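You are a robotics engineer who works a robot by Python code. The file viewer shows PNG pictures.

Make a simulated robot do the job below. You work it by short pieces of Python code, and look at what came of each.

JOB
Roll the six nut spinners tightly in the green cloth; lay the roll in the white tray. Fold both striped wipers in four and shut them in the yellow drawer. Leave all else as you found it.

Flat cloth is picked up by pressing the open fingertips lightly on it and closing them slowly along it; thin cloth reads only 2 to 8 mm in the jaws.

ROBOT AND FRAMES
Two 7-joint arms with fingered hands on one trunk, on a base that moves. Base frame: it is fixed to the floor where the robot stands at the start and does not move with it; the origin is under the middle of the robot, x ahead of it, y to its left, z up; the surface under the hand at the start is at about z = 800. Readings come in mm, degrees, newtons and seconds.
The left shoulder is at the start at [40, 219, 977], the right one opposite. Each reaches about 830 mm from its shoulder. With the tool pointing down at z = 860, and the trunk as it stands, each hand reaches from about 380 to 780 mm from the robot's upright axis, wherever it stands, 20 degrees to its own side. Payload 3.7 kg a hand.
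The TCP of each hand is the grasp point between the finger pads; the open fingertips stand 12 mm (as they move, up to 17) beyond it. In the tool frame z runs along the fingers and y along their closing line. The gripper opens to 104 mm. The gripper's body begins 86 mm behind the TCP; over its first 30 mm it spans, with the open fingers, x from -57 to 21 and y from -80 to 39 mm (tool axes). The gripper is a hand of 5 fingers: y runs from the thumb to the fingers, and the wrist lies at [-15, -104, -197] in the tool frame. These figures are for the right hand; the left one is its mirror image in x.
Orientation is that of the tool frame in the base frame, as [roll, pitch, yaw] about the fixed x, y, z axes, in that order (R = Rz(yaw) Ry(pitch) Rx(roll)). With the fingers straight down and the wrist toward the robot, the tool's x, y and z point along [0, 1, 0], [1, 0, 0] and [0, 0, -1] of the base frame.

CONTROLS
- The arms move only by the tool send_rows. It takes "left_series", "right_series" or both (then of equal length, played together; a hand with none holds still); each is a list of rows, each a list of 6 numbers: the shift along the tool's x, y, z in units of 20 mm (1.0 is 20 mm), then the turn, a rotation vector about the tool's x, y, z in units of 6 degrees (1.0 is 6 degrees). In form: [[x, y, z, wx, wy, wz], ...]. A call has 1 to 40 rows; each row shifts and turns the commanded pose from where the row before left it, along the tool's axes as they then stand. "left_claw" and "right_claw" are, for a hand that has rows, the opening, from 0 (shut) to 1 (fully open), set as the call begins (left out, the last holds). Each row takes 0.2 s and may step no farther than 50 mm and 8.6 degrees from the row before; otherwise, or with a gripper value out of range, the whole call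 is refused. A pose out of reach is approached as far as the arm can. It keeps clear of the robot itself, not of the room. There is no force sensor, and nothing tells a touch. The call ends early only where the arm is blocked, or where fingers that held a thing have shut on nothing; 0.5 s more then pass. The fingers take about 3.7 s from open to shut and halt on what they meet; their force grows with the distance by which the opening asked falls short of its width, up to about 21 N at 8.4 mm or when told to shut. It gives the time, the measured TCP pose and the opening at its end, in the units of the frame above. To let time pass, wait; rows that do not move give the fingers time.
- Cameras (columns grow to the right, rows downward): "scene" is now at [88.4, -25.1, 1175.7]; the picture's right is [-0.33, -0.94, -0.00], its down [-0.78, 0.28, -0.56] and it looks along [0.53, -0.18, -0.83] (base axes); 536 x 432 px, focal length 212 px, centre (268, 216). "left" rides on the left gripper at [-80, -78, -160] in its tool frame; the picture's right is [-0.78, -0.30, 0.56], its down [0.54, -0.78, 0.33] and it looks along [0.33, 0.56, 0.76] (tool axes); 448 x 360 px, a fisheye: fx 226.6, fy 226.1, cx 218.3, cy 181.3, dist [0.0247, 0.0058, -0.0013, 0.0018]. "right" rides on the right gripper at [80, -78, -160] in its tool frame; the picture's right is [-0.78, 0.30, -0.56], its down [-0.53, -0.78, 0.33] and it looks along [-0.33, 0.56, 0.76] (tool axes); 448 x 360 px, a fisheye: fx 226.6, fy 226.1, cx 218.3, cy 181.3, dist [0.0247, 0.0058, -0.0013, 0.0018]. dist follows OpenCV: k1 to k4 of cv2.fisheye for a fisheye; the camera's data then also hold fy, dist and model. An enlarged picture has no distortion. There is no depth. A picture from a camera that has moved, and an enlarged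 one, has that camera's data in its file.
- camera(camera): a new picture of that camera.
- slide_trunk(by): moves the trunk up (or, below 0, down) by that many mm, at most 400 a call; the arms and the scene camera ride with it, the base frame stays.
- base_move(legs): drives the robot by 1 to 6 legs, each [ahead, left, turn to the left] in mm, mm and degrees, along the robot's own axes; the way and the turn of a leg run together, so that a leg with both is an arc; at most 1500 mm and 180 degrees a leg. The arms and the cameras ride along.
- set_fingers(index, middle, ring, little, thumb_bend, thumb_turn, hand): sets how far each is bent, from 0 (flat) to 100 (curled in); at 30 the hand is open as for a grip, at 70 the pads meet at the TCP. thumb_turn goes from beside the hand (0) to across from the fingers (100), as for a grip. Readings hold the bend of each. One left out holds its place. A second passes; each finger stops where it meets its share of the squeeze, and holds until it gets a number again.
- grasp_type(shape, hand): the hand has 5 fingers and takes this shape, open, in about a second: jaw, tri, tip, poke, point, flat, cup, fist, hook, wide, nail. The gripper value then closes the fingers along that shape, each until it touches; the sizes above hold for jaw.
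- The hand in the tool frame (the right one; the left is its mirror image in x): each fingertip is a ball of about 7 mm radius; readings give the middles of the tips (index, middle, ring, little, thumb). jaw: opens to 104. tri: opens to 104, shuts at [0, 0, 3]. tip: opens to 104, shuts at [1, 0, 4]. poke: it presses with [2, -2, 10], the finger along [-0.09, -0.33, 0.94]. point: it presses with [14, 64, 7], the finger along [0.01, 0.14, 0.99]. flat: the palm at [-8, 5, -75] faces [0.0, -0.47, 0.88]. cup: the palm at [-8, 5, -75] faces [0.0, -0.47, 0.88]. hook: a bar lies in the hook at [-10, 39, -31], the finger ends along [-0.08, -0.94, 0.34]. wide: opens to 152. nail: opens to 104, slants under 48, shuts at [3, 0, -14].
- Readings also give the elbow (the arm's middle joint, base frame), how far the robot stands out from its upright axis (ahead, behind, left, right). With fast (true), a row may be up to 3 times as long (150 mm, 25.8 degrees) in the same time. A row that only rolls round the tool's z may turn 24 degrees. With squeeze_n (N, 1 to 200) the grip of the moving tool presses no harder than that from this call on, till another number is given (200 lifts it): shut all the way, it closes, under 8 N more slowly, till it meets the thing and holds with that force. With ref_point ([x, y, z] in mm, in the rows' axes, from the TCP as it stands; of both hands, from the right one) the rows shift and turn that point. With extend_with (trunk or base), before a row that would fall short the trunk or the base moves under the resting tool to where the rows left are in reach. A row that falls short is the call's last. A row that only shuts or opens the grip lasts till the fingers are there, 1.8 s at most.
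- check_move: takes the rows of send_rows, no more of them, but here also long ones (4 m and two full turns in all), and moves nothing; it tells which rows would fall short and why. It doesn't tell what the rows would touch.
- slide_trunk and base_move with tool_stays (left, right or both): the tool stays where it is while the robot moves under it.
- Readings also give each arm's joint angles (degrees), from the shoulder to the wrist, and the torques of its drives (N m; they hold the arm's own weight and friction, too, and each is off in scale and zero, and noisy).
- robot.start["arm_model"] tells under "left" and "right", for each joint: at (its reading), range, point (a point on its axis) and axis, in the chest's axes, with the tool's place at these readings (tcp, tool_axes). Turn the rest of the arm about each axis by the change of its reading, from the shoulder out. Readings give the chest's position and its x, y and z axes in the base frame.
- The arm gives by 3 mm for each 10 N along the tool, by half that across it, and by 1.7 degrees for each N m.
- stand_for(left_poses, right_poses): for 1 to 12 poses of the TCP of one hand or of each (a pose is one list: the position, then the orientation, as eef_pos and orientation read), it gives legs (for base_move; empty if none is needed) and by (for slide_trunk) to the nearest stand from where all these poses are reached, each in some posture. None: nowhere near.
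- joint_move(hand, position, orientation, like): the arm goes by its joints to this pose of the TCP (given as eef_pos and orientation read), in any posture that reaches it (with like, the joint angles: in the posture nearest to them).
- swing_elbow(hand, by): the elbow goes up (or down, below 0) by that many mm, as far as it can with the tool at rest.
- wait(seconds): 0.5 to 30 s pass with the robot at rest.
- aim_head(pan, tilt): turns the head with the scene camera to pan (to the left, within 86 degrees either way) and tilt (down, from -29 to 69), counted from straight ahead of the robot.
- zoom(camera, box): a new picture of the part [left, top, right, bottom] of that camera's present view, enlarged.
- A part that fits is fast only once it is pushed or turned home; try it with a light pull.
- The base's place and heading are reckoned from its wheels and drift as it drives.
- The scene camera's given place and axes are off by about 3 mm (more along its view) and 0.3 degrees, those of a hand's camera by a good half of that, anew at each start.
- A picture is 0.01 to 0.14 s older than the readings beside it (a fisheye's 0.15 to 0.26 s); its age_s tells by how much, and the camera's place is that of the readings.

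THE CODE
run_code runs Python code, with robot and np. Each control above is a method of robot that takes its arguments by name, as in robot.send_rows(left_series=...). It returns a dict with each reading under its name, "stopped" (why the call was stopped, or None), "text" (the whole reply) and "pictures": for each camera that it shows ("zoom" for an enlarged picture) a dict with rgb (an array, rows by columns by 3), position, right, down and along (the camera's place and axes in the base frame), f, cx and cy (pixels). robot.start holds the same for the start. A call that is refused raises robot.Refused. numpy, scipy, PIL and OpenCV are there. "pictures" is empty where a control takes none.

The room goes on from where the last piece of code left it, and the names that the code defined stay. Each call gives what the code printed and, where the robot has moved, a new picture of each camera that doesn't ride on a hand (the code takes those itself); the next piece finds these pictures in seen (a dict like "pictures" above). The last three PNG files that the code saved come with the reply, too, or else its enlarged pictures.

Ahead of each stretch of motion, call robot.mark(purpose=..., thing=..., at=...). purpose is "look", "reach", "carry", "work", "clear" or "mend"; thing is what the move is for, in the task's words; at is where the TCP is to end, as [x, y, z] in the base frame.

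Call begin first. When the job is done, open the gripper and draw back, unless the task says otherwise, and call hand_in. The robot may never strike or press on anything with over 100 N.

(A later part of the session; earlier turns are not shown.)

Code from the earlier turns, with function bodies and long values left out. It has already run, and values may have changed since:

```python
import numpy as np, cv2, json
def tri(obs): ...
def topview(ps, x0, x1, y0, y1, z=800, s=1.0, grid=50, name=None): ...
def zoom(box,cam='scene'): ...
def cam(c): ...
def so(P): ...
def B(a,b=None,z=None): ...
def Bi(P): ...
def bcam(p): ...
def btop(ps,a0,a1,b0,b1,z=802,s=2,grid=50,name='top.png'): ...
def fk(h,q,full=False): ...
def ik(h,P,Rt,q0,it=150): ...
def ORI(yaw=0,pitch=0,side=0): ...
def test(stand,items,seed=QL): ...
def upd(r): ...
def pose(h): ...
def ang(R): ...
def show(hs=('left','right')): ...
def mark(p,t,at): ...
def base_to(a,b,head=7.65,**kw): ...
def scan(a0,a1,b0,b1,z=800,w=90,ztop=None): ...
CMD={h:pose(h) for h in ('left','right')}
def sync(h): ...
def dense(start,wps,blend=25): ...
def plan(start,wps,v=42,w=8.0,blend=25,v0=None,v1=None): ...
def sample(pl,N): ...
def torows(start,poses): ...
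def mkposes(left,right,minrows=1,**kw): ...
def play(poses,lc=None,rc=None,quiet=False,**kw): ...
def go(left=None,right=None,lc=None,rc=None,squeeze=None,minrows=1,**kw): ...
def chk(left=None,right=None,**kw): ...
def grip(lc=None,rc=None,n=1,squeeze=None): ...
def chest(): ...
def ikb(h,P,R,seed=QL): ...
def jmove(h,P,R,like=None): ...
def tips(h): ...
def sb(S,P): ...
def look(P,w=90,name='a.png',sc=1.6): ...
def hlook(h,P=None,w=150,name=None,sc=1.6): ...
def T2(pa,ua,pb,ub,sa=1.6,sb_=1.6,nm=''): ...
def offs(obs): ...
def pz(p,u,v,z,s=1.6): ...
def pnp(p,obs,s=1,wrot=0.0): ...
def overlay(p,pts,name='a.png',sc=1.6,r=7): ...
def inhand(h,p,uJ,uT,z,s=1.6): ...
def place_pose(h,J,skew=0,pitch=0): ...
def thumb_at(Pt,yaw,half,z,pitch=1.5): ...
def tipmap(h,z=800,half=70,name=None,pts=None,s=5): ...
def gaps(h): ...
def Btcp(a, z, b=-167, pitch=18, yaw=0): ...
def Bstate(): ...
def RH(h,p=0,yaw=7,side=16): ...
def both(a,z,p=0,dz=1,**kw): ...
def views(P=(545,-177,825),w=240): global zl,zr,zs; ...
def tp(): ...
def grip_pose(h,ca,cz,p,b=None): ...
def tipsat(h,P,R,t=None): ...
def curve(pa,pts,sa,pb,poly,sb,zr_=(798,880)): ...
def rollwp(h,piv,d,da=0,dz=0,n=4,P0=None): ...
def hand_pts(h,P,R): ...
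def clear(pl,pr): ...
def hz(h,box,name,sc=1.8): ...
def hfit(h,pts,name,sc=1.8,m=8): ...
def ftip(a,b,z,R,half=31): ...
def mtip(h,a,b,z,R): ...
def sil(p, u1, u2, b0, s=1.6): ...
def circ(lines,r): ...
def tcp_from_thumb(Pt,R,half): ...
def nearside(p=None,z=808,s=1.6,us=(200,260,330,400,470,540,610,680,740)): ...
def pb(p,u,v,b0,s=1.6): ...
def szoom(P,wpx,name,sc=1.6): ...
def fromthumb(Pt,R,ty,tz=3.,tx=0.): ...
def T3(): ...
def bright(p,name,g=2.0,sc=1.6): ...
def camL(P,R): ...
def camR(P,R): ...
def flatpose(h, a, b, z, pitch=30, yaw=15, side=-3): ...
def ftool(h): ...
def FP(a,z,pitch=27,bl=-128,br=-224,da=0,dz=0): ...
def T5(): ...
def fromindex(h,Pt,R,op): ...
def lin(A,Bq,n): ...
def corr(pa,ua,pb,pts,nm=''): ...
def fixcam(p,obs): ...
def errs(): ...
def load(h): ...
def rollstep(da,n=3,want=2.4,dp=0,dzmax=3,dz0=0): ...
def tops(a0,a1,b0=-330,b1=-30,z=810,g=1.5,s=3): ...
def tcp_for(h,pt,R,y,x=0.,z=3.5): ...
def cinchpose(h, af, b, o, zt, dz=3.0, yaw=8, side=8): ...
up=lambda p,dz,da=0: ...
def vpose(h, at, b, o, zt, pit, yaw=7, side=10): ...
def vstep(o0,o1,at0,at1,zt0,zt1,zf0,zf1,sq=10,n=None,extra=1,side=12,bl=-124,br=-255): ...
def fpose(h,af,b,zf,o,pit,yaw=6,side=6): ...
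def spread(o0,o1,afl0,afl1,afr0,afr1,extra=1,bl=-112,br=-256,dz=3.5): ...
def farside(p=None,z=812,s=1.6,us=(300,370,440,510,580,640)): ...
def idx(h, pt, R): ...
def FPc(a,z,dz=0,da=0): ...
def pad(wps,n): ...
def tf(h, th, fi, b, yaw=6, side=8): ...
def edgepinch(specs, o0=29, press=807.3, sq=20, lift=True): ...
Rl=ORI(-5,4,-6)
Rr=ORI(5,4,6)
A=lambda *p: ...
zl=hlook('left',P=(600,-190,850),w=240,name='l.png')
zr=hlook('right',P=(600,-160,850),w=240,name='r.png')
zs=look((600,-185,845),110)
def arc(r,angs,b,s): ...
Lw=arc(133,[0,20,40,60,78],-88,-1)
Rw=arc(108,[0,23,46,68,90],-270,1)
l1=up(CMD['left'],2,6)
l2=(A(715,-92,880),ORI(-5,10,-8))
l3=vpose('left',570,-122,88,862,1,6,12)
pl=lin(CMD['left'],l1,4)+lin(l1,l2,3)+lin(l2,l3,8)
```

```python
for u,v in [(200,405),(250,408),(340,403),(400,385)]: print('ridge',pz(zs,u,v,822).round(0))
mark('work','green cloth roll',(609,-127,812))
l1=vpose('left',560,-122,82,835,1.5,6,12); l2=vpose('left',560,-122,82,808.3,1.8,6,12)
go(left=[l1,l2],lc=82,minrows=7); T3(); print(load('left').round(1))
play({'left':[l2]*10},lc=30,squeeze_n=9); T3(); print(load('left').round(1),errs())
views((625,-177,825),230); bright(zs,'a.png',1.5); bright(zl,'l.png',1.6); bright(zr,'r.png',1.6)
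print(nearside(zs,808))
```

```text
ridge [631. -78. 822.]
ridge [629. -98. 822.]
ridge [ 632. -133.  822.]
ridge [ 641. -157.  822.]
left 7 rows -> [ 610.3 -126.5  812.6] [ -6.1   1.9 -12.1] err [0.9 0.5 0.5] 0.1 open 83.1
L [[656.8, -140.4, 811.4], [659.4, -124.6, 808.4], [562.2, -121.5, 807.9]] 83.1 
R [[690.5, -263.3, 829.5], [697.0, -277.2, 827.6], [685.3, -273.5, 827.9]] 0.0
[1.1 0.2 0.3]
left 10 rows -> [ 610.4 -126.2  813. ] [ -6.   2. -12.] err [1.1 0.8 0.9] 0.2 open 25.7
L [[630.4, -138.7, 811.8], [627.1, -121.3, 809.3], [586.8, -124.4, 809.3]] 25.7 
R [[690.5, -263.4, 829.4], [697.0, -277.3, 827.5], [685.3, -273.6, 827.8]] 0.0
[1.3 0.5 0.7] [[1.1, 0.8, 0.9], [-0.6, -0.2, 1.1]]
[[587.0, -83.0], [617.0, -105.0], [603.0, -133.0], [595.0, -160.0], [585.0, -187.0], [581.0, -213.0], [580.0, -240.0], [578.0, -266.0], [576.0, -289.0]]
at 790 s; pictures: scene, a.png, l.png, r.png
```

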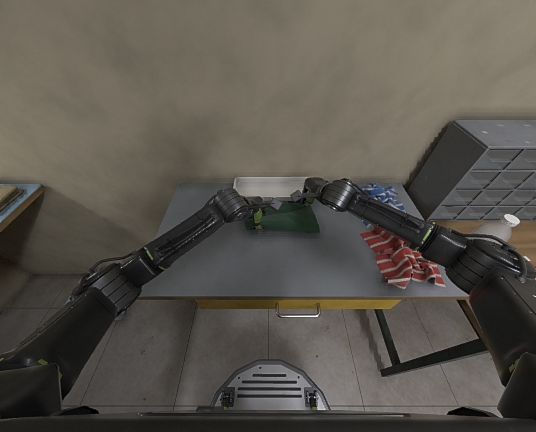

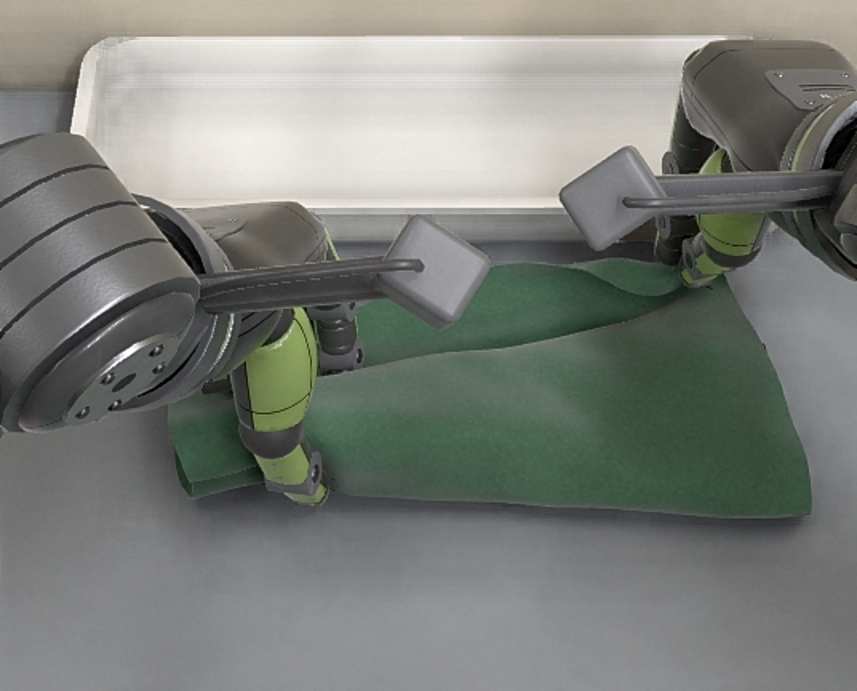

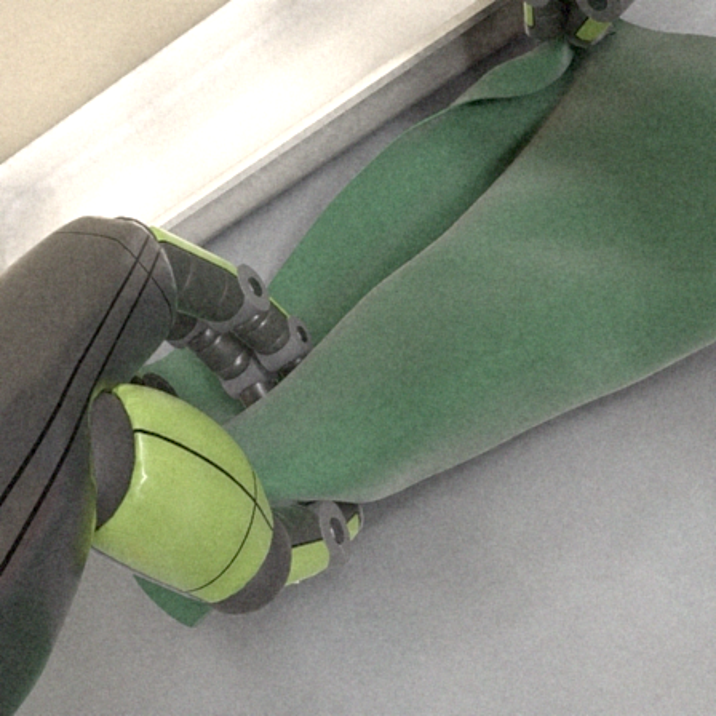

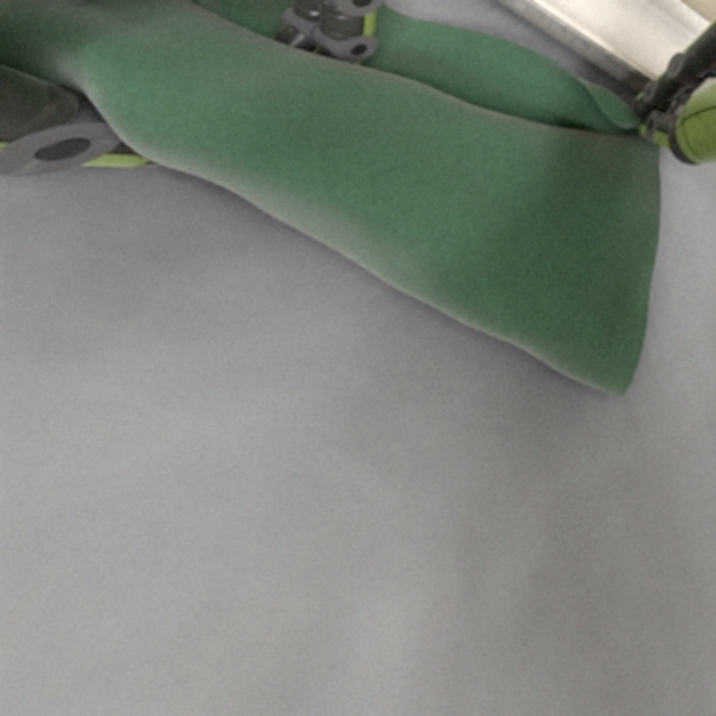

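```python
mark('reach','green cloth roll',(610,-252,812))
r1=up(CMD['right'],2,-8); r2=(A(680,-270,868),ORI(6,10,9))
pr=lin(CMD['right'],r1,4)+lin(r1,r2,3)
play({'right':pr},rc=24,quiet=True)
r3=vpose('right',563,-256,82,858,1.5,6,12)
pr=lin(r2,r3,10); print(min(clear(CMD['left'],p) for p in pr))
play({'right':pr},rc=82); T3()
views((625,-177,825),230); bright(zs,'a.png',1.5); bright(zl,'l.png',1.6); bright(zr,'r.png',1.6)
print(nearside(zs,808))
```

```text
18.44064399444069
right 10 rows -> [ 612.9 -251.3  862.4] [ 6.1  1.7 12. ] err [0.2 0.1 0.9] 0.2 open 81.1
L [[629.4, -137.9, 811.8], [625.8, -120.5, 808.9], [586.8, -124.4, 809.1]] 27.3 
R [[659.1, -237.0, 861.8], [662.1, -254.3, 857.8], [562.8, -255.9, 857.6]] 81.1
[[591.0, -83.0], [618.0, -105.0], [601.0, -133.0], [594.0, -160.0], [584.0, -187.0], [580.0, -213.0], [580.0, -240.0], [577.0, -266.0], [571.0, -288.0]]
at 794 s; pictures: scene, a.png, l.png, r.png
```

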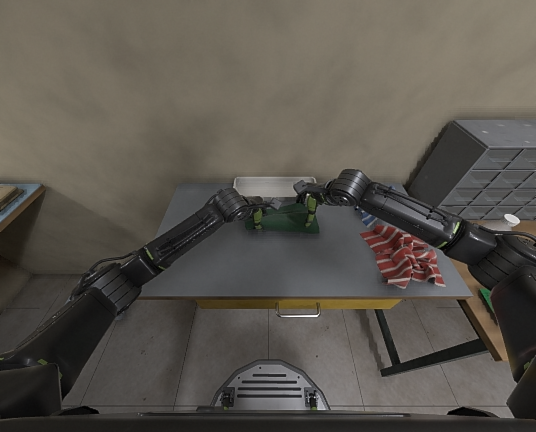

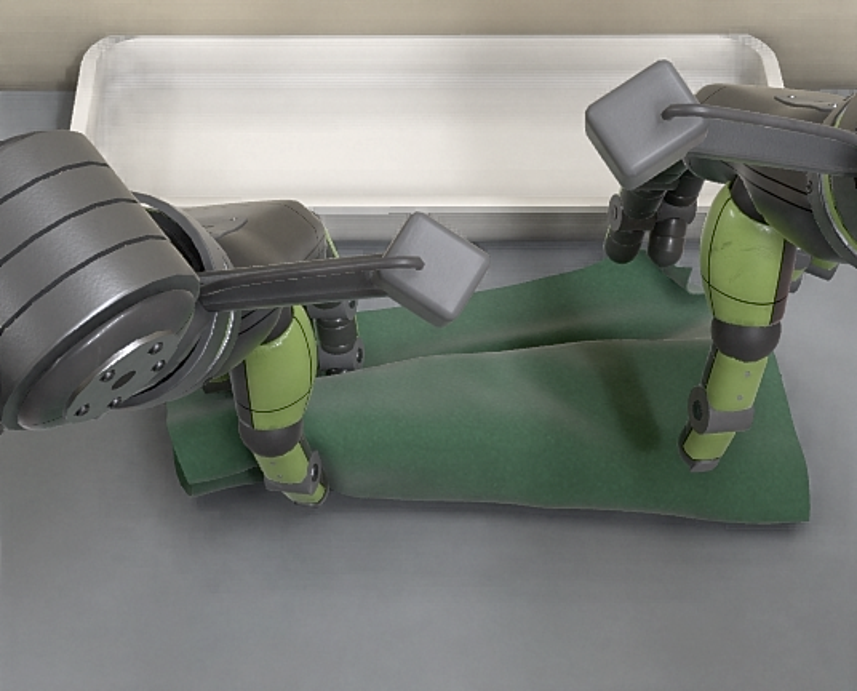

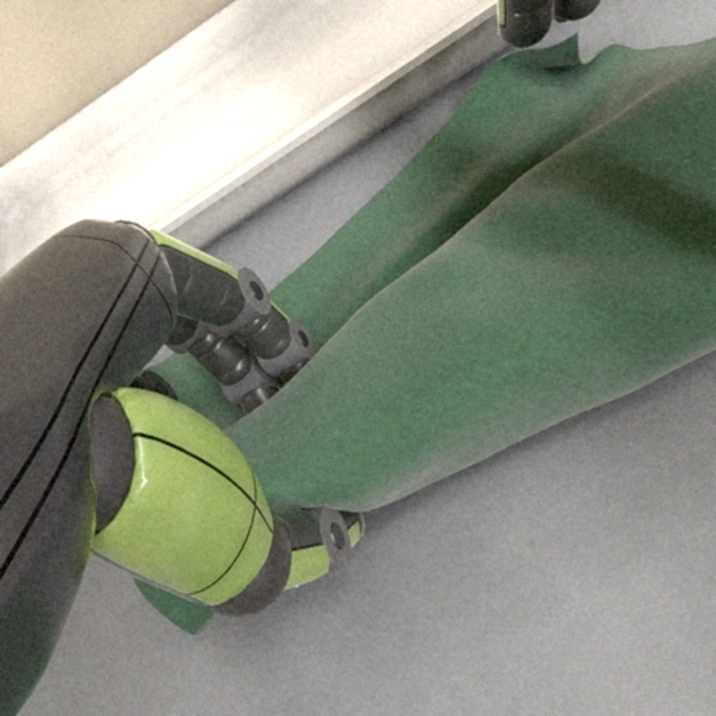

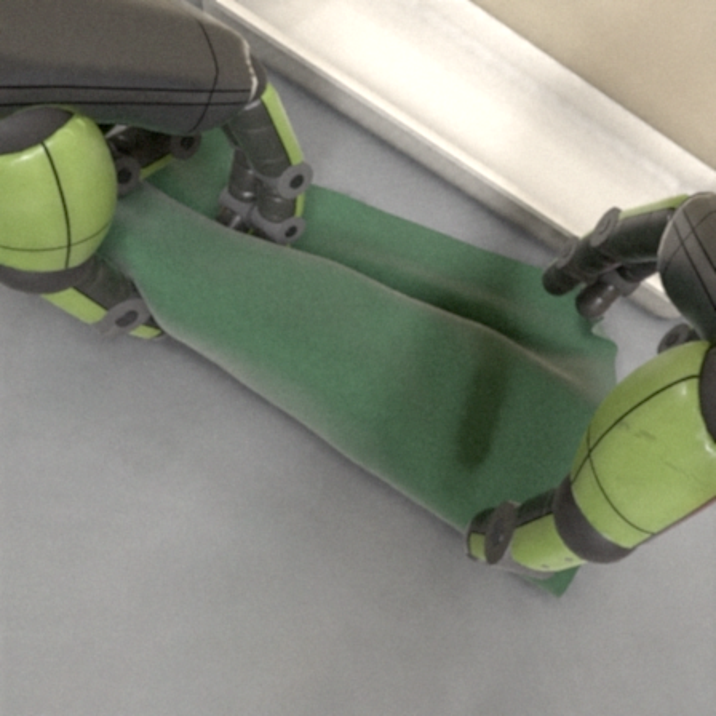

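```python
for u,v in [(520,347),(620,338),(700,338)]: print('ridge',pz(zs,u,v,820).round(0),pz(zs,u,v,830).round(0))
T2(zl,(530,172),zs,(545,343),nm='ridge?')
r4=vpose('right',565,-252,84,808.8,1.8,6,12)
print(clear(CMD['left'],r4))
go(right=[r4],rc=84,minrows=6); T3(); print(load('right').round(1))
r5=(r4[0]+A(-6,0,0),r4[1])
play({'right':lin(r4,r5,9)+[r5]*2},rc=28,squeeze_n=9); T3(); print(load('right').round(1),errs())
views((615,-177,825),230); bright(zs,'a.png',1.5); bright(zl,'l.png',1.6); bright(zr,'r.png',1.6)
print(nearside(zs,808))
```

```text
ridge [ 649. -209.  820.] [ 640. -208.  830.]
ridge [ 654. -249.  820.] [ 645. -247.  830.]
ridge [ 654. -281.  820.] [ 645. -279.  830.]
ridge? [ 612.3 -213.8  865.1] [2.2 2.2]
-5.230677737882715
right 6 rows -> [ 616.2 -247.2  813.8] [ 6.1  1.7 12. ] err [0.5 0.1 1.2] 0.2 open 81.9
L [[629.4, -137.9, 811.8], [625.8, -120.5, 808.9], [586.8, -124.4, 809.1]] 27.3 
R [[663.4, -232.6, 813.0], [665.9, -249.8, 809.7], [566.1, -251.8, 809.0]] 81.9
[1. 0. 1.]
right 11 rows -> [ 609.9 -247.2  814.7] [ 6.   1.8 12.1] err [0.2 0.2 2.1] 0.1 open 21.8
L [[628.3, -138.2, 811.6], [625.5, -120.6, 808.9], [586.6, -124.5, 809.1]] 26.5 
R [[624.1, -235.8, 812.3], [626.1, -253.3, 810.3], [585.6, -248.4, 812.0]] 21.8
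[0.7 0.1 1.9] [[0.8, 0.7, 0.7], [0.2, 0.2, 2.1]]
[[587.0, -83.0], [617.0, -105.0], [595.0, -133.0], [587.0, -160.0], [584.0, -187.0], [584.0, -213.0], [585.0, -240.0], [609.0, -293.0]]
at 799 s; pictures: scene, a.png, l.png, r.png
```

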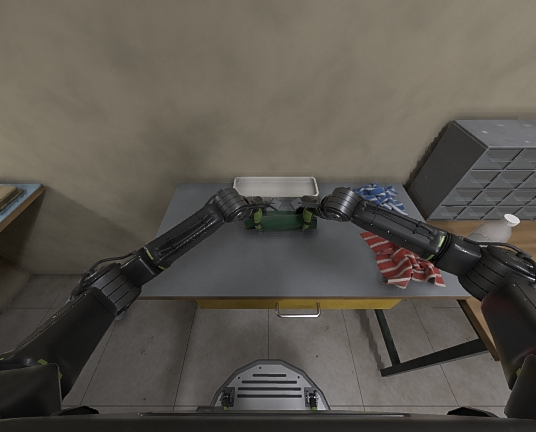

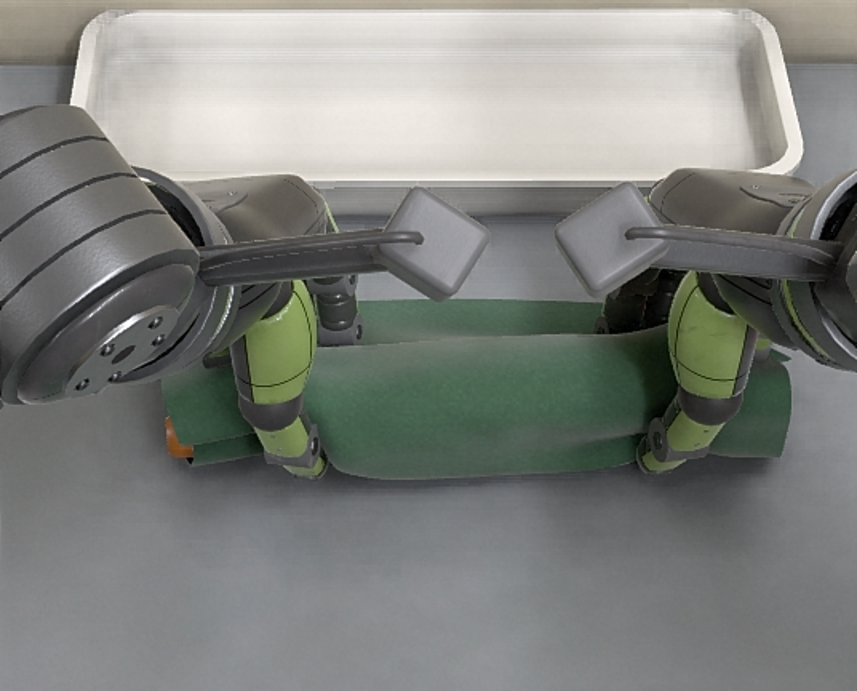

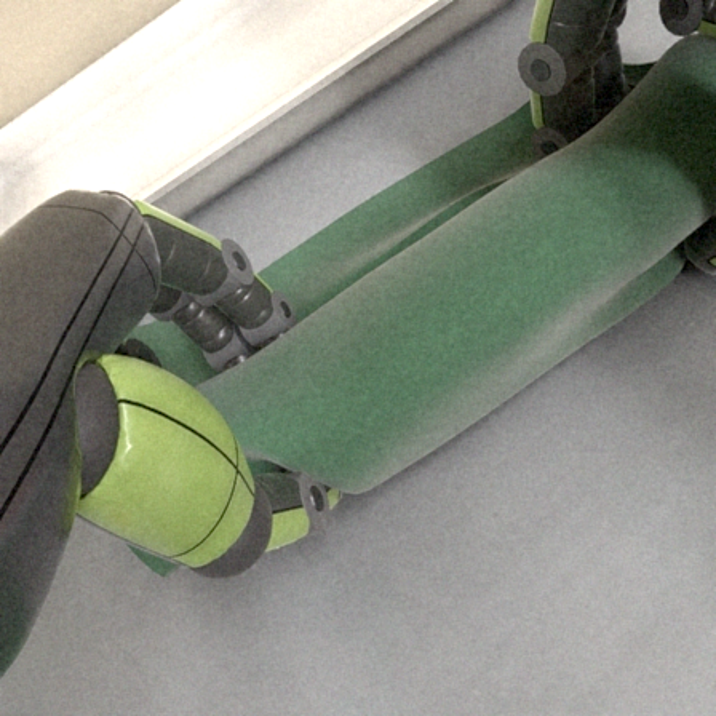

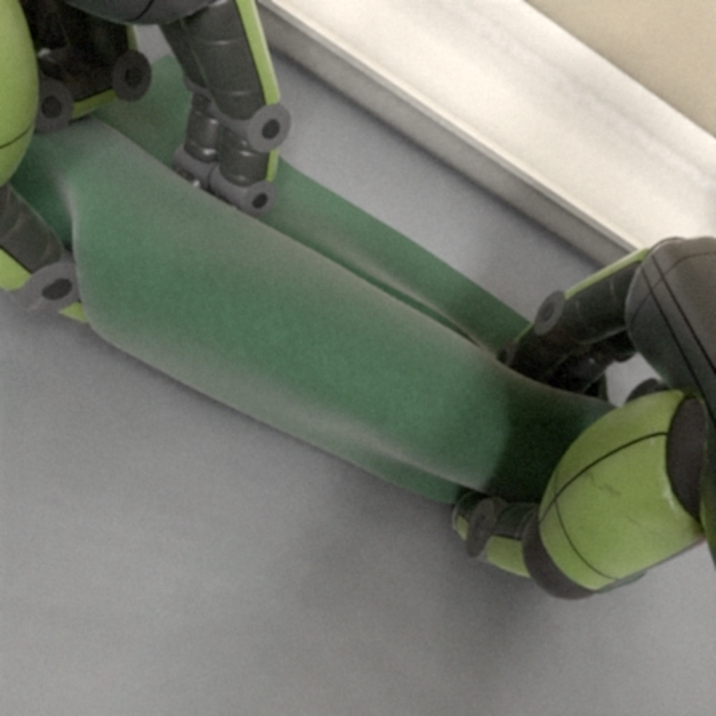

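```python
mark('carry','green cloth roll',(610,-187,840))
A0=up(CMD['left'],1); B0_=up(CMD['right'],1.5)
play({'left':[A0]*4,'right':[B0_]*4},lc=10,rc=10,squeeze_n=9); T3()
l1=up(A0,22); r1=up(B0_,22)
play({'left':lin(A0,l1,5),'right':lin(B0_,r1,5)}); T3(); print(errs())
views((612,-177,845),230); bright(zs,'a.png',1.5); bright(zl,'l.png',1.6); bright(zr,'r.png',1.6)
```

```text
left 4 rows -> [ 609.9 -126.2  812.6] [ -6.1   1.9 -12. ] err [ 0.5  0.7 -0.5] 0.1 open 22.2
right 4 rows -> [ 610.2 -247.8  815.7] [ 6.   1.7 12.1] err [ 0.6 -0.5  1.6] 0.2 open 17.9
L [[625.0, -137.8, 811.0], [624.1, -119.7, 807.7], [590.8, -124.6, 809.9]] 22.2 
R [[622.3, -236.6, 814.2], [622.4, -254.6, 811.3], [589.4, -249.6, 811.9]] 17.9
left 5 rows -> [ 610.1 -126.1  833.8] [ -6.1   1.9 -12. ] err [ 0.8  0.8 -1.3] 0.1 open 18.7
right 5 rows -> [ 609.9 -247.9  837.1] [ 5.9  1.8 12.1] err [ 0.3 -0.6  1. ] 0.2 open 15.2
L [[624.8, -137.1, 831.6], [623.1, -119.8, 829.1], [591.9, -123.9, 831.1]] 18.7 
R [[623.1, -237.0, 834.8], [616.6, -255.2, 833.3], [590.9, -249.2, 834.5]] 15.2
[[0.8, 0.8, -1.3], [0.3, -0.6, 1.0]]
at 802 s; pictures: scene, a.png, l.png, r.png
```

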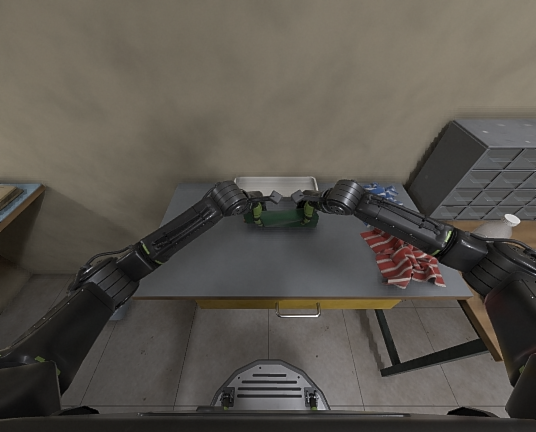

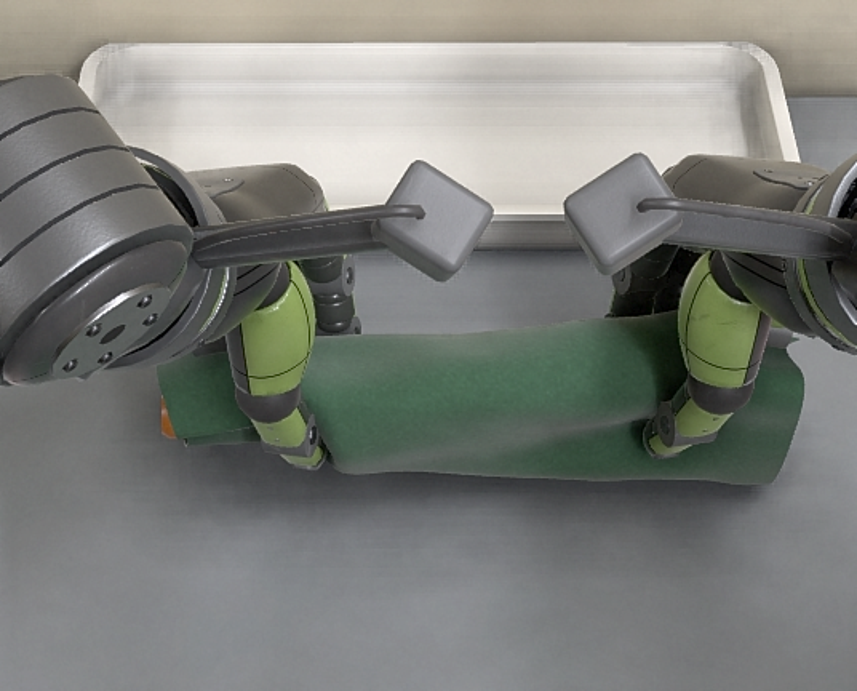

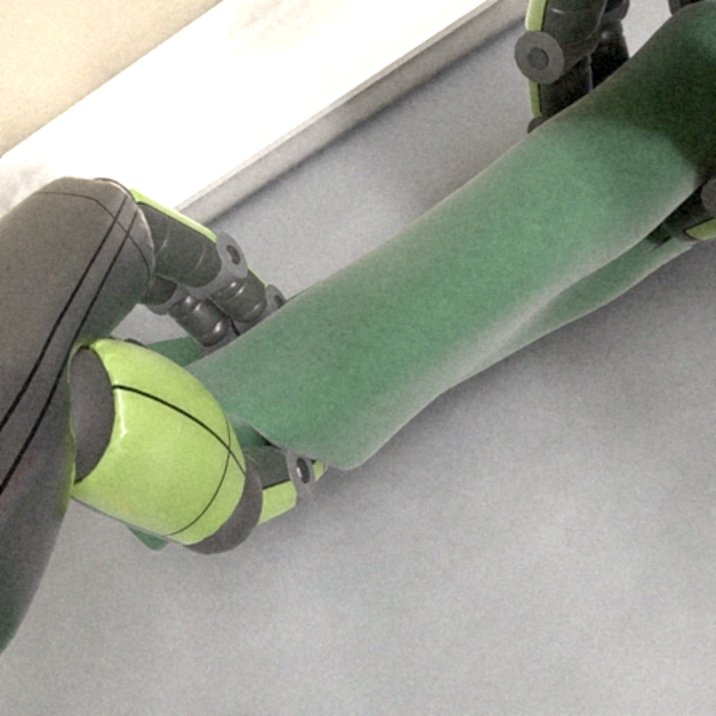

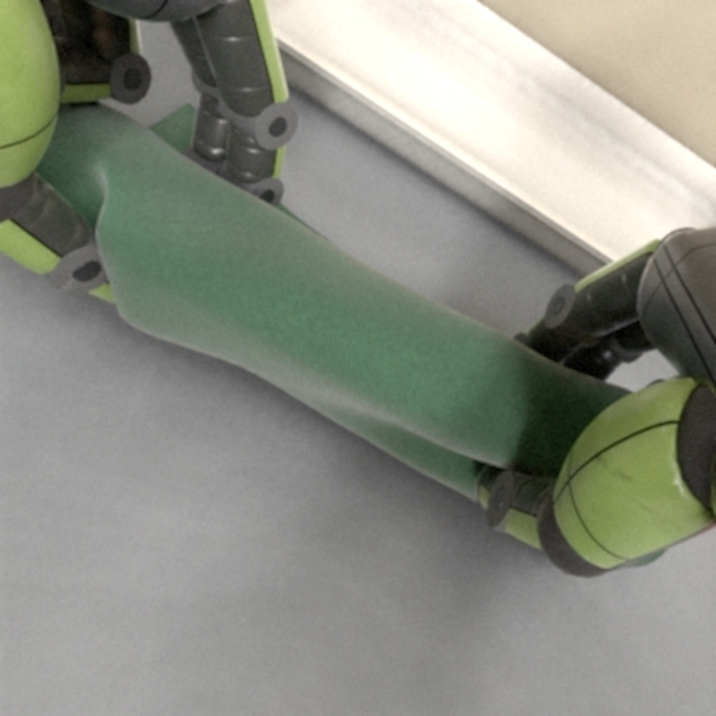

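```python
l2=up(CMD['left'],42,14); r2=up(CMD['right'],40,14)
play({'left':lin(CMD['left'],l2,6),'right':lin(CMD['right'],r2,6)}); T3(); print(errs())
views((625,-177,870),240); bright(zs,'a.png',1.5); bright(zl,'l.png',1.6); bright(zr,'r.png',1.6)
```

```text
left 6 rows -> [ 623.4 -125.9  875.4] [ -6.1   1.7 -12. ] err [ 0.   1.  -1.7] 0.2 open 18.7
right 6 rows -> [ 623.3 -247.4  876.2] [ 6.   1.7 12.1] err [-0.4 -0.   0.1] 0.2 open 13.7
L [[638.1, -136.9, 873.1], [636.4, -119.5, 870.6], [604.4, -124.7, 872.1]] 18.7 
R [[636.4, -236.5, 873.8], [629.7, -254.9, 873.1], [606.4, -249.6, 873.1]] 13.7
[[0.0, 1.0, -1.7], [-0.4, -0.0, 0.1]]
at 804 s; pictures: scene, a.png, l.png, r.png
```

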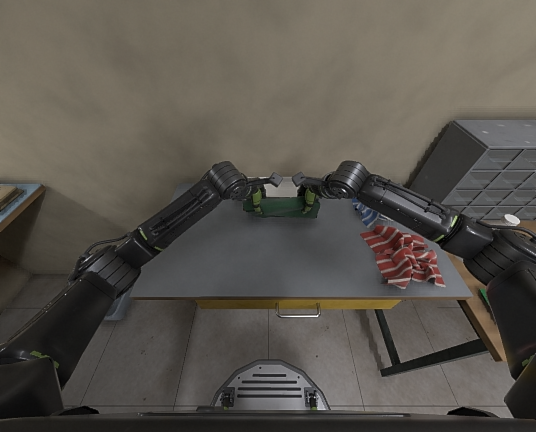

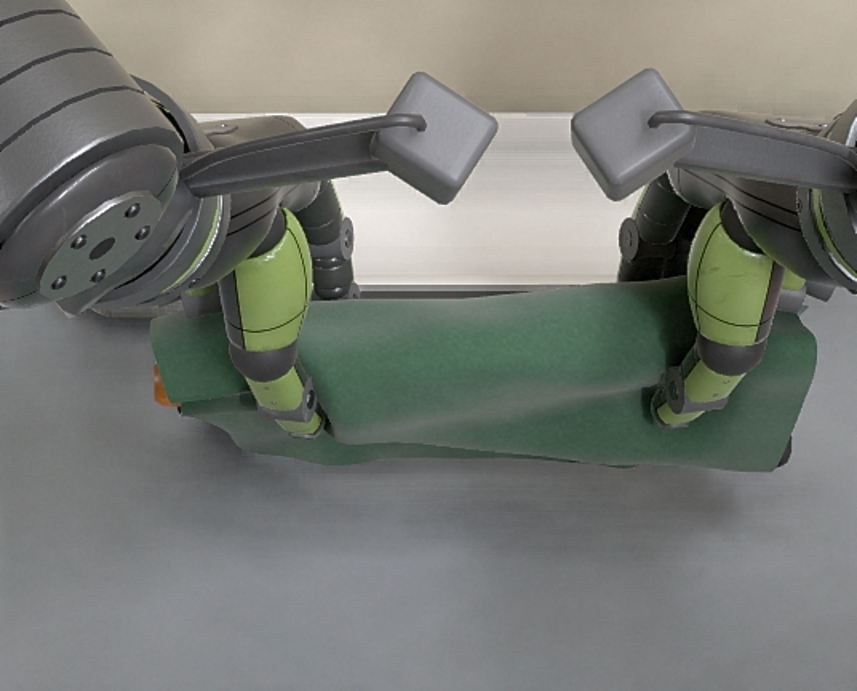

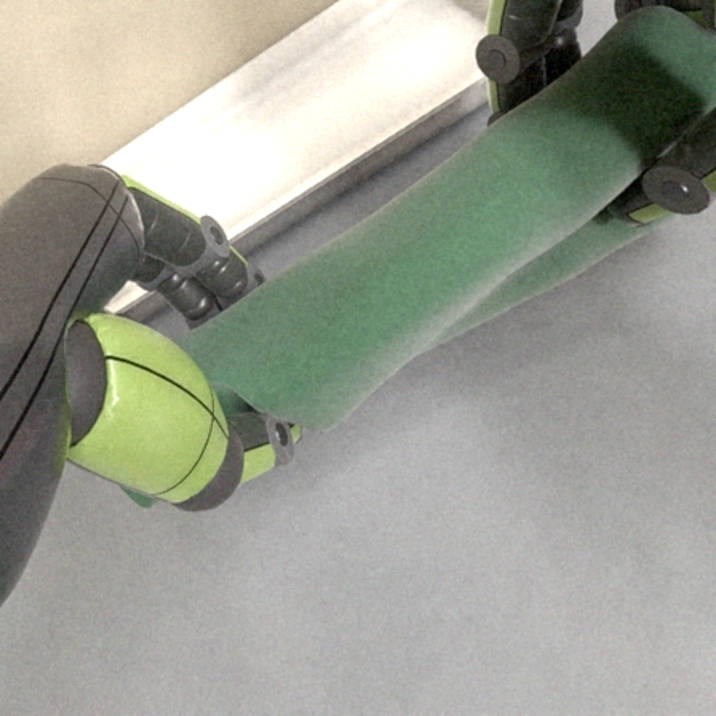

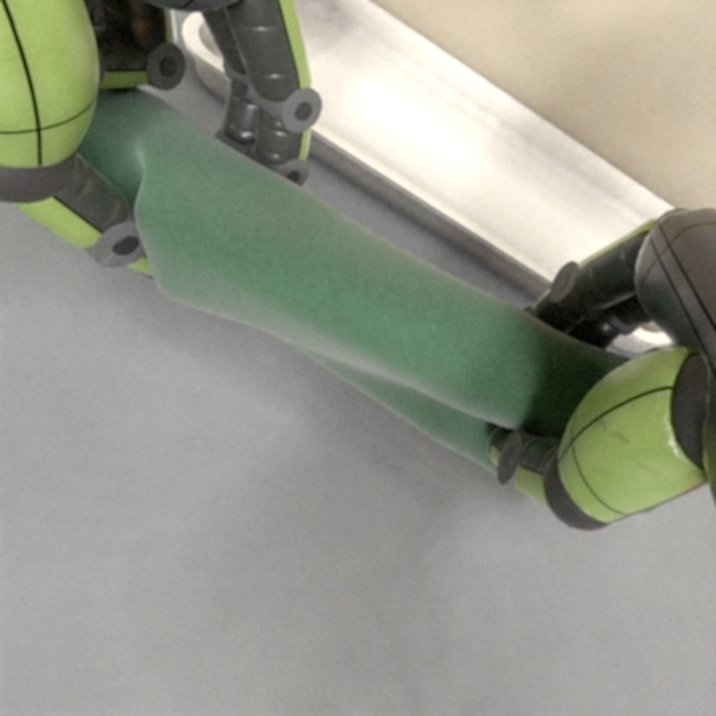

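```python
def pa(p,u,v,a0,s=1.6):
    A_=pz(p,u,v,800,s);Bq=pz(p,u,v,840,s); t=(a0-A_[0])/(Bq[0]-A_[0]); return (A_+(Bq-A_)*t).round(1)
for u,v in [(245,452),(330,464),(440,458),(620,467)]: print('tail end',pa(zs,u,v,620),pa(zs,u,v,635))
for u,v in [(560,462),(700,470),(770,471)]: print('sag',pa(zs,u,v,608),pa(zs,u,v,618))
print('black',pa(zs,786,452,612),'orange',pa(zs,160,385,618))
z1=look((620,-280,860),40,'a.png'); bright(z1,'a.png',1.9); z2=look((620,-90,860),40,'b.png'); bright(z2,'b.png',1.9)
```

```text
tail end [ 620.  -100.7  836.7] [635.  -99.2 819.8]
tail end [ 620.  -133.2  829.7] [ 635.  -132.7  812.6]
tail end [ 620.  -175.5  833.1] [ 635.  -176.4  816.2]
tail end [ 620.  -245.2  827.9] [ 635.  -248.3  810.7]
sag [ 608.  -219.9  844.4] [ 618.  -221.5  833.1]
sag [ 608.  -273.   839.8] [ 618.  -275.8  828.4]
sag [ 608.  -299.5  839.2] [ 618.  -302.9  827.8]
black [ 612.  -305.1  845.5] orange [618.  -71.7 875.8]
at 804 s; pictures: a.png, b.png
```

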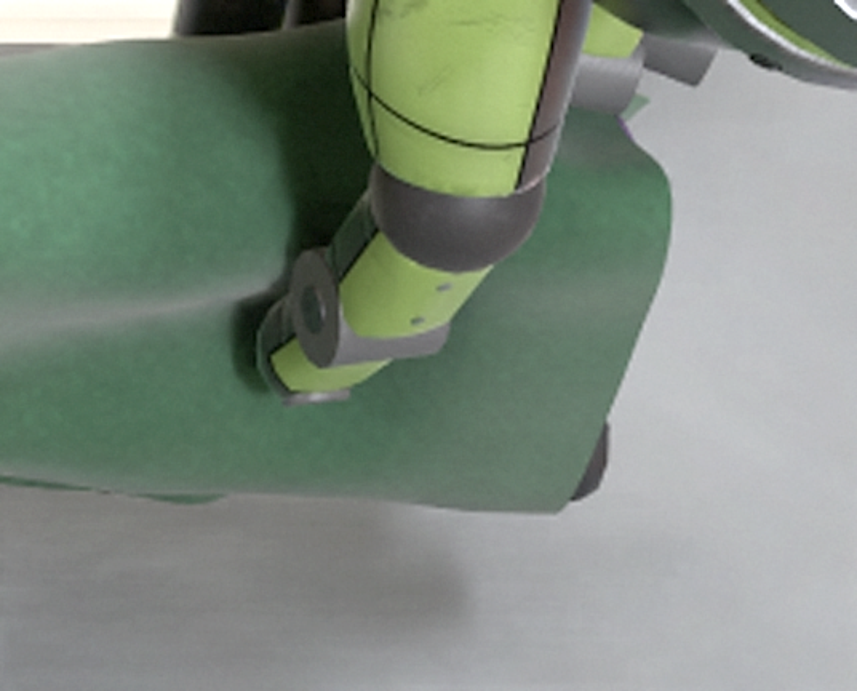

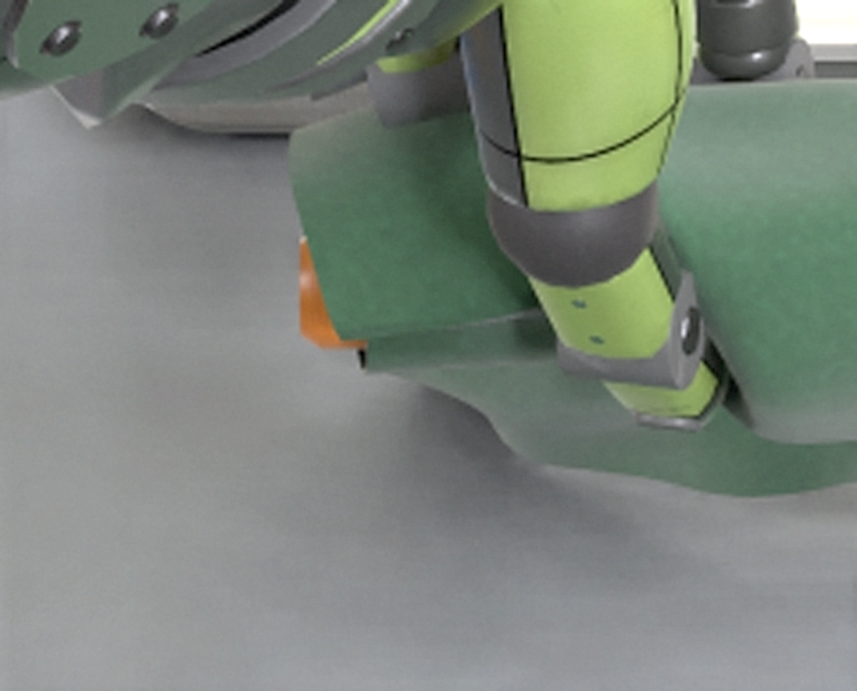

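```python
mark('work','green cloth roll',(612,-187,826))
bL=CMD['left'][0][1]+3; bR=CMD['right'][0][1]+3
def both(a,z,p,dzr=0): return (A(a,bL,z+1.2),ORI(-6,p,-12.5)),(A(a,bR,z+dzr),ORI(6,p,12.5))
W=[both(575,876,2),both(545,868,2),both(552,858,0),both(576,846,-5),both(598,834,-10),both(612,826,-14)]
print([round(clear(*w),1) for w in W])
go(left=[w[0] for w in W],right=[w[1] for w in W],minrows=17); T3(); print(errs())
views((600,-177,825),230); bright(zs,'a.png',1.5); bright(zl,'l.png',1.6); bright(zr,'r.png',1.6)
```

```text
[np.float64(-2.5), np.float64(-2.5), np.float64(-3.7), np.float64(-7.0), np.float64(-10.3), np.float64(-13.0)]
left 17 rows -> [ 611.8 -122.5  826.1] [ -6.  -14.1 -12.7] err [-0.2  1.4 -1.1] 0.2 open 18.3
right 17 rows -> [ 610.7 -245.   826.5] [  5.9 -14.2  12.7] err [-1.3 -0.6  0.5] 0.3 open 13.3
L [[624.4, -134.1, 819.6], [623.0, -116.0, 818.1], [592.5, -120.3, 827.9]] 18.3 
R [[622.3, -234.5, 822.0], [616.0, -252.6, 821.9], [594.7, -246.7, 828.0]] 13.3
[[-0.2, 1.4, -1.1], [-1.3, -0.6, 0.5]]
at 808 s; pictures: scene, a.png, l.png, r.png
```

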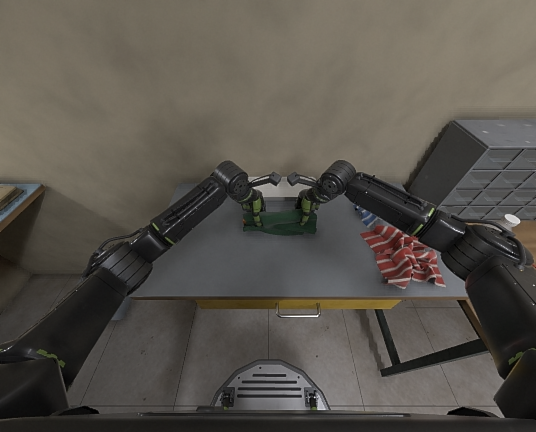

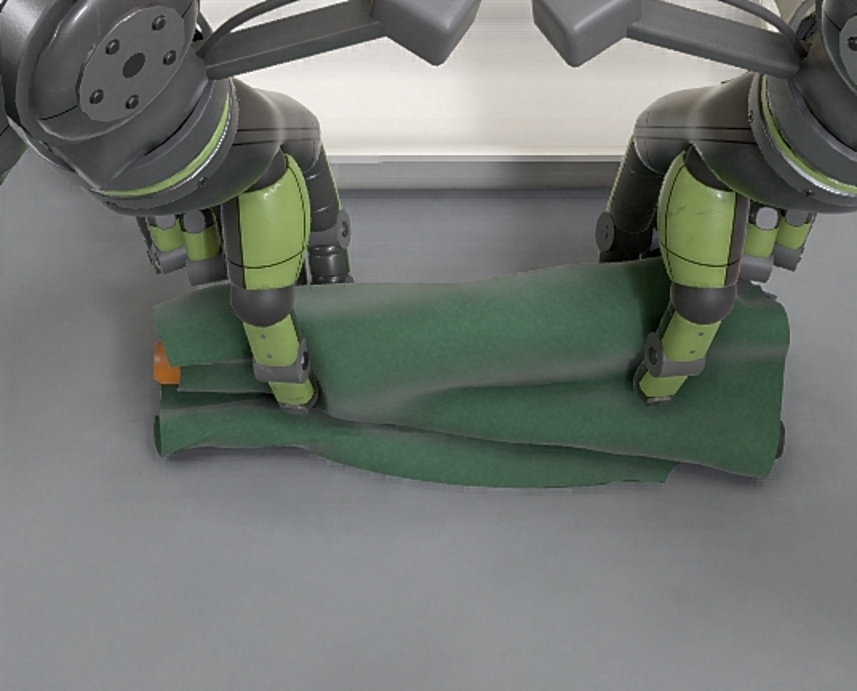

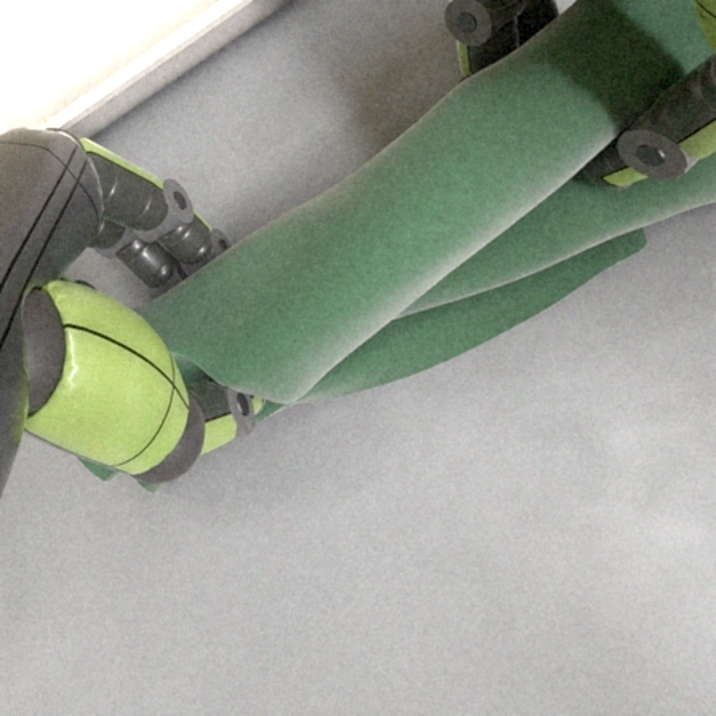

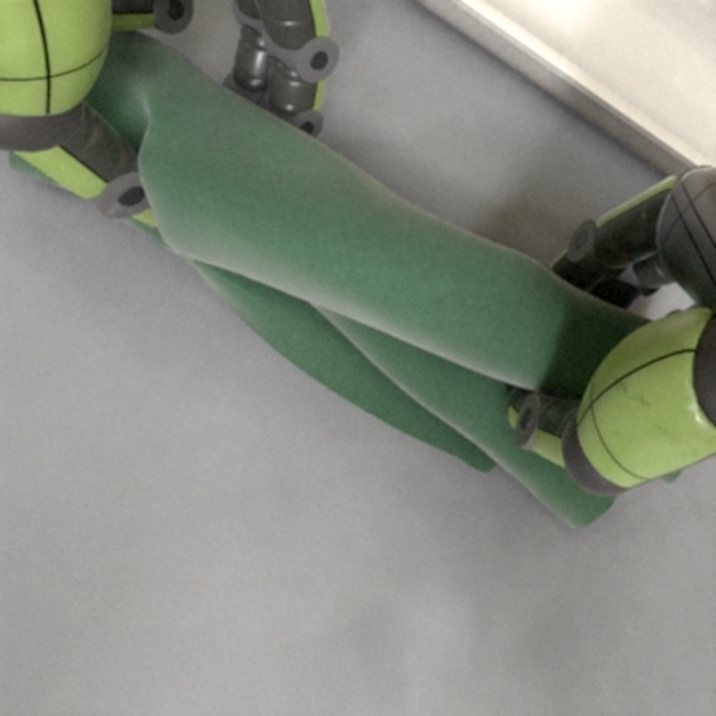

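```python
import inspect
show()
views(A(610,-185,820),260)
```

```text
left [ 611.8 -122.5  826.1] [ -6.  -14.1 -12.7] open 18.3 tri q [ 54.  16. -53.  80.  43. -80.  47.] elb [354. 142. 976.]
right [ 610.7 -245.   826.5] [  5.9 -14.2  12.7] open 13.3 tri q [ 64.  31. -70.  84.  59. -69.  49.] elb [ 351. -514. 1030.]
t 808.2 base [  57.4 -149.5] 7.5 chest z 1145.8
at 808 s; pictures: l.png, r.png, a.png
```

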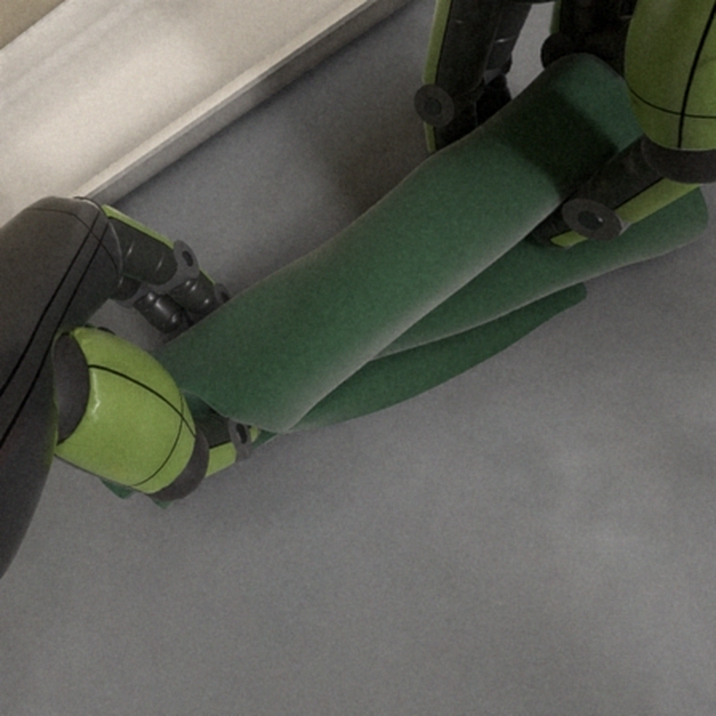

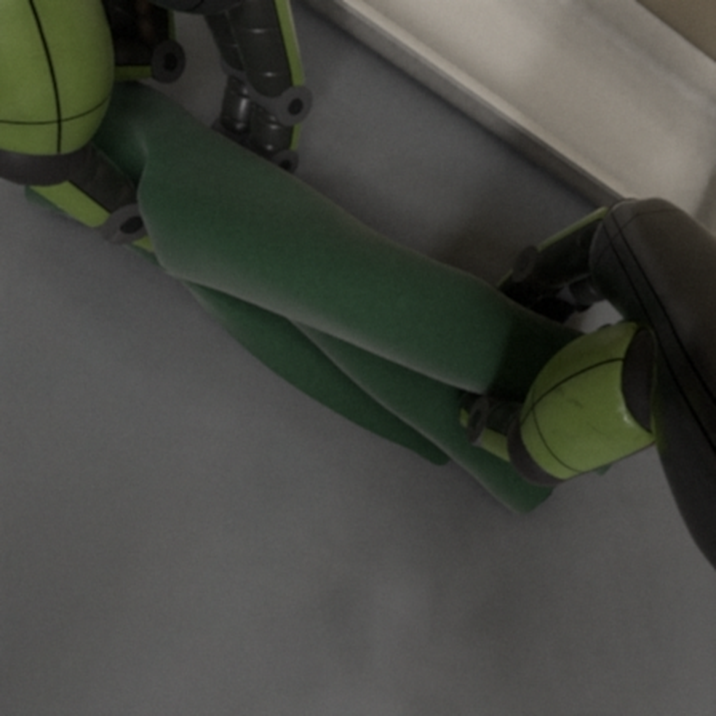

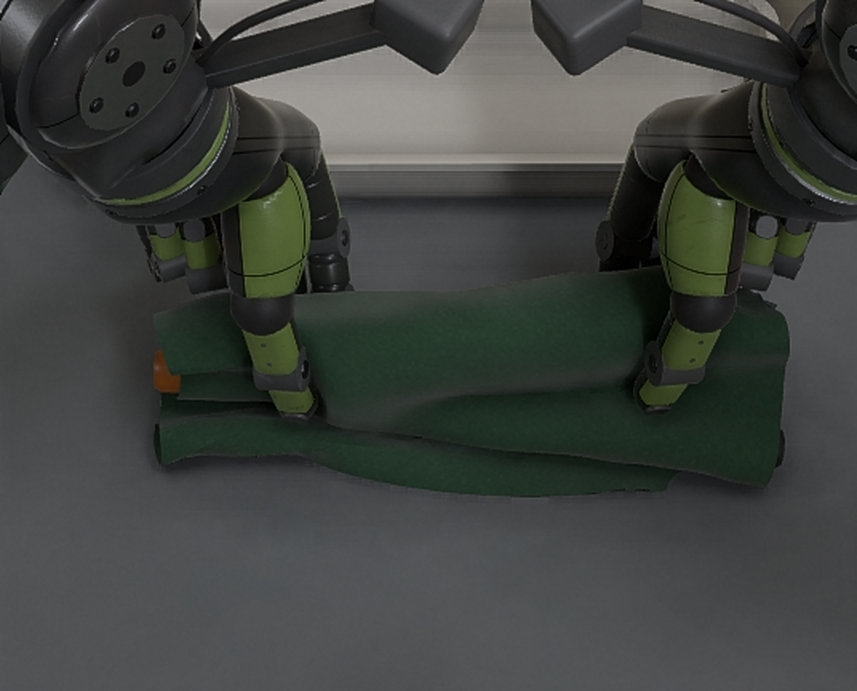

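```python
T3()
mark('work','green cloth roll',(625,-185,818))
pl=[];pr=[]
n=5
for k in range(1,n+1):
    t=k/n
    p,ol=tf('left',(592.5+4*t,828-6*t),(624+25*t,819-5*t),-124,6,12); pl.append(p)
    p,orr=tf('right',(595+6*t,828-3*t),(619+32*t,822-8*t),-246,6,12); pr.append(p)
print(ol,orr,[round(clear(a,b),1) for a,b in zip(pl,pr)])
print(pl[0][0],CMD['left'][0],pr[0][0],CMD['right'][0])
```

```text
L [[624.4, -134.1, 819.6], [623.0, -116.0, 818.1], [592.5, -120.3, 827.9]] 18.3 
R [[622.3, -234.5, 822.0], [616.0, -252.6, 821.9], [594.7, -246.7, 828.0]] 13.3
37.60602602341847 35.69570294468082 [np.float64(-11.9), np.float64(-11.2), np.float64(-10.1), np.float64(-8.8), np.float64(-7.3)]
[ 612.12988019 -123.67117516  825.4490562 ] [ 612.         -123.94664505  827.2       ] [ 612.03960252 -246.73305819  826.95764108] [ 612.         -244.34887807  826.        ]
at 808 s; pictures: none, as the robot has not moved
```

```python
play({'left':pl+pl[-1:]*2,'right':pr+pr[-1:]*2},lc=37.6,rc=35.7,squeeze_n=9)
T3(); print(load('left').round(1),load('right').round(1))
views(A(615,-185,820),260)
```

```text
left 7 rows -> [ 623.7 -123.6  819.9] [ -6.2  -7.5 -12.1] err [ 0.2  0.  -1.2] 0.2 open 37.8
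right 7 rows -> [ 626.5 -246.9  824.3] [  6.3 -11.2  12.2] err [-0.7 -0.2  1.7] 0.3 open 35.9
L [[647.3, -135.8, 814.3], [649.4, -119.2, 810.7], [596.2, -121.0, 820.7]] 37.8 
R [[650.0, -234.8, 817.0], [650.9, -250.5, 814.0], [600.8, -248.7, 826.6]] 35.9
[ 0.4 -0.3 -1.4] [-0.2 -0.3  1.5]
at 810 s; pictures: scene, l.png, r.png, a.png
```

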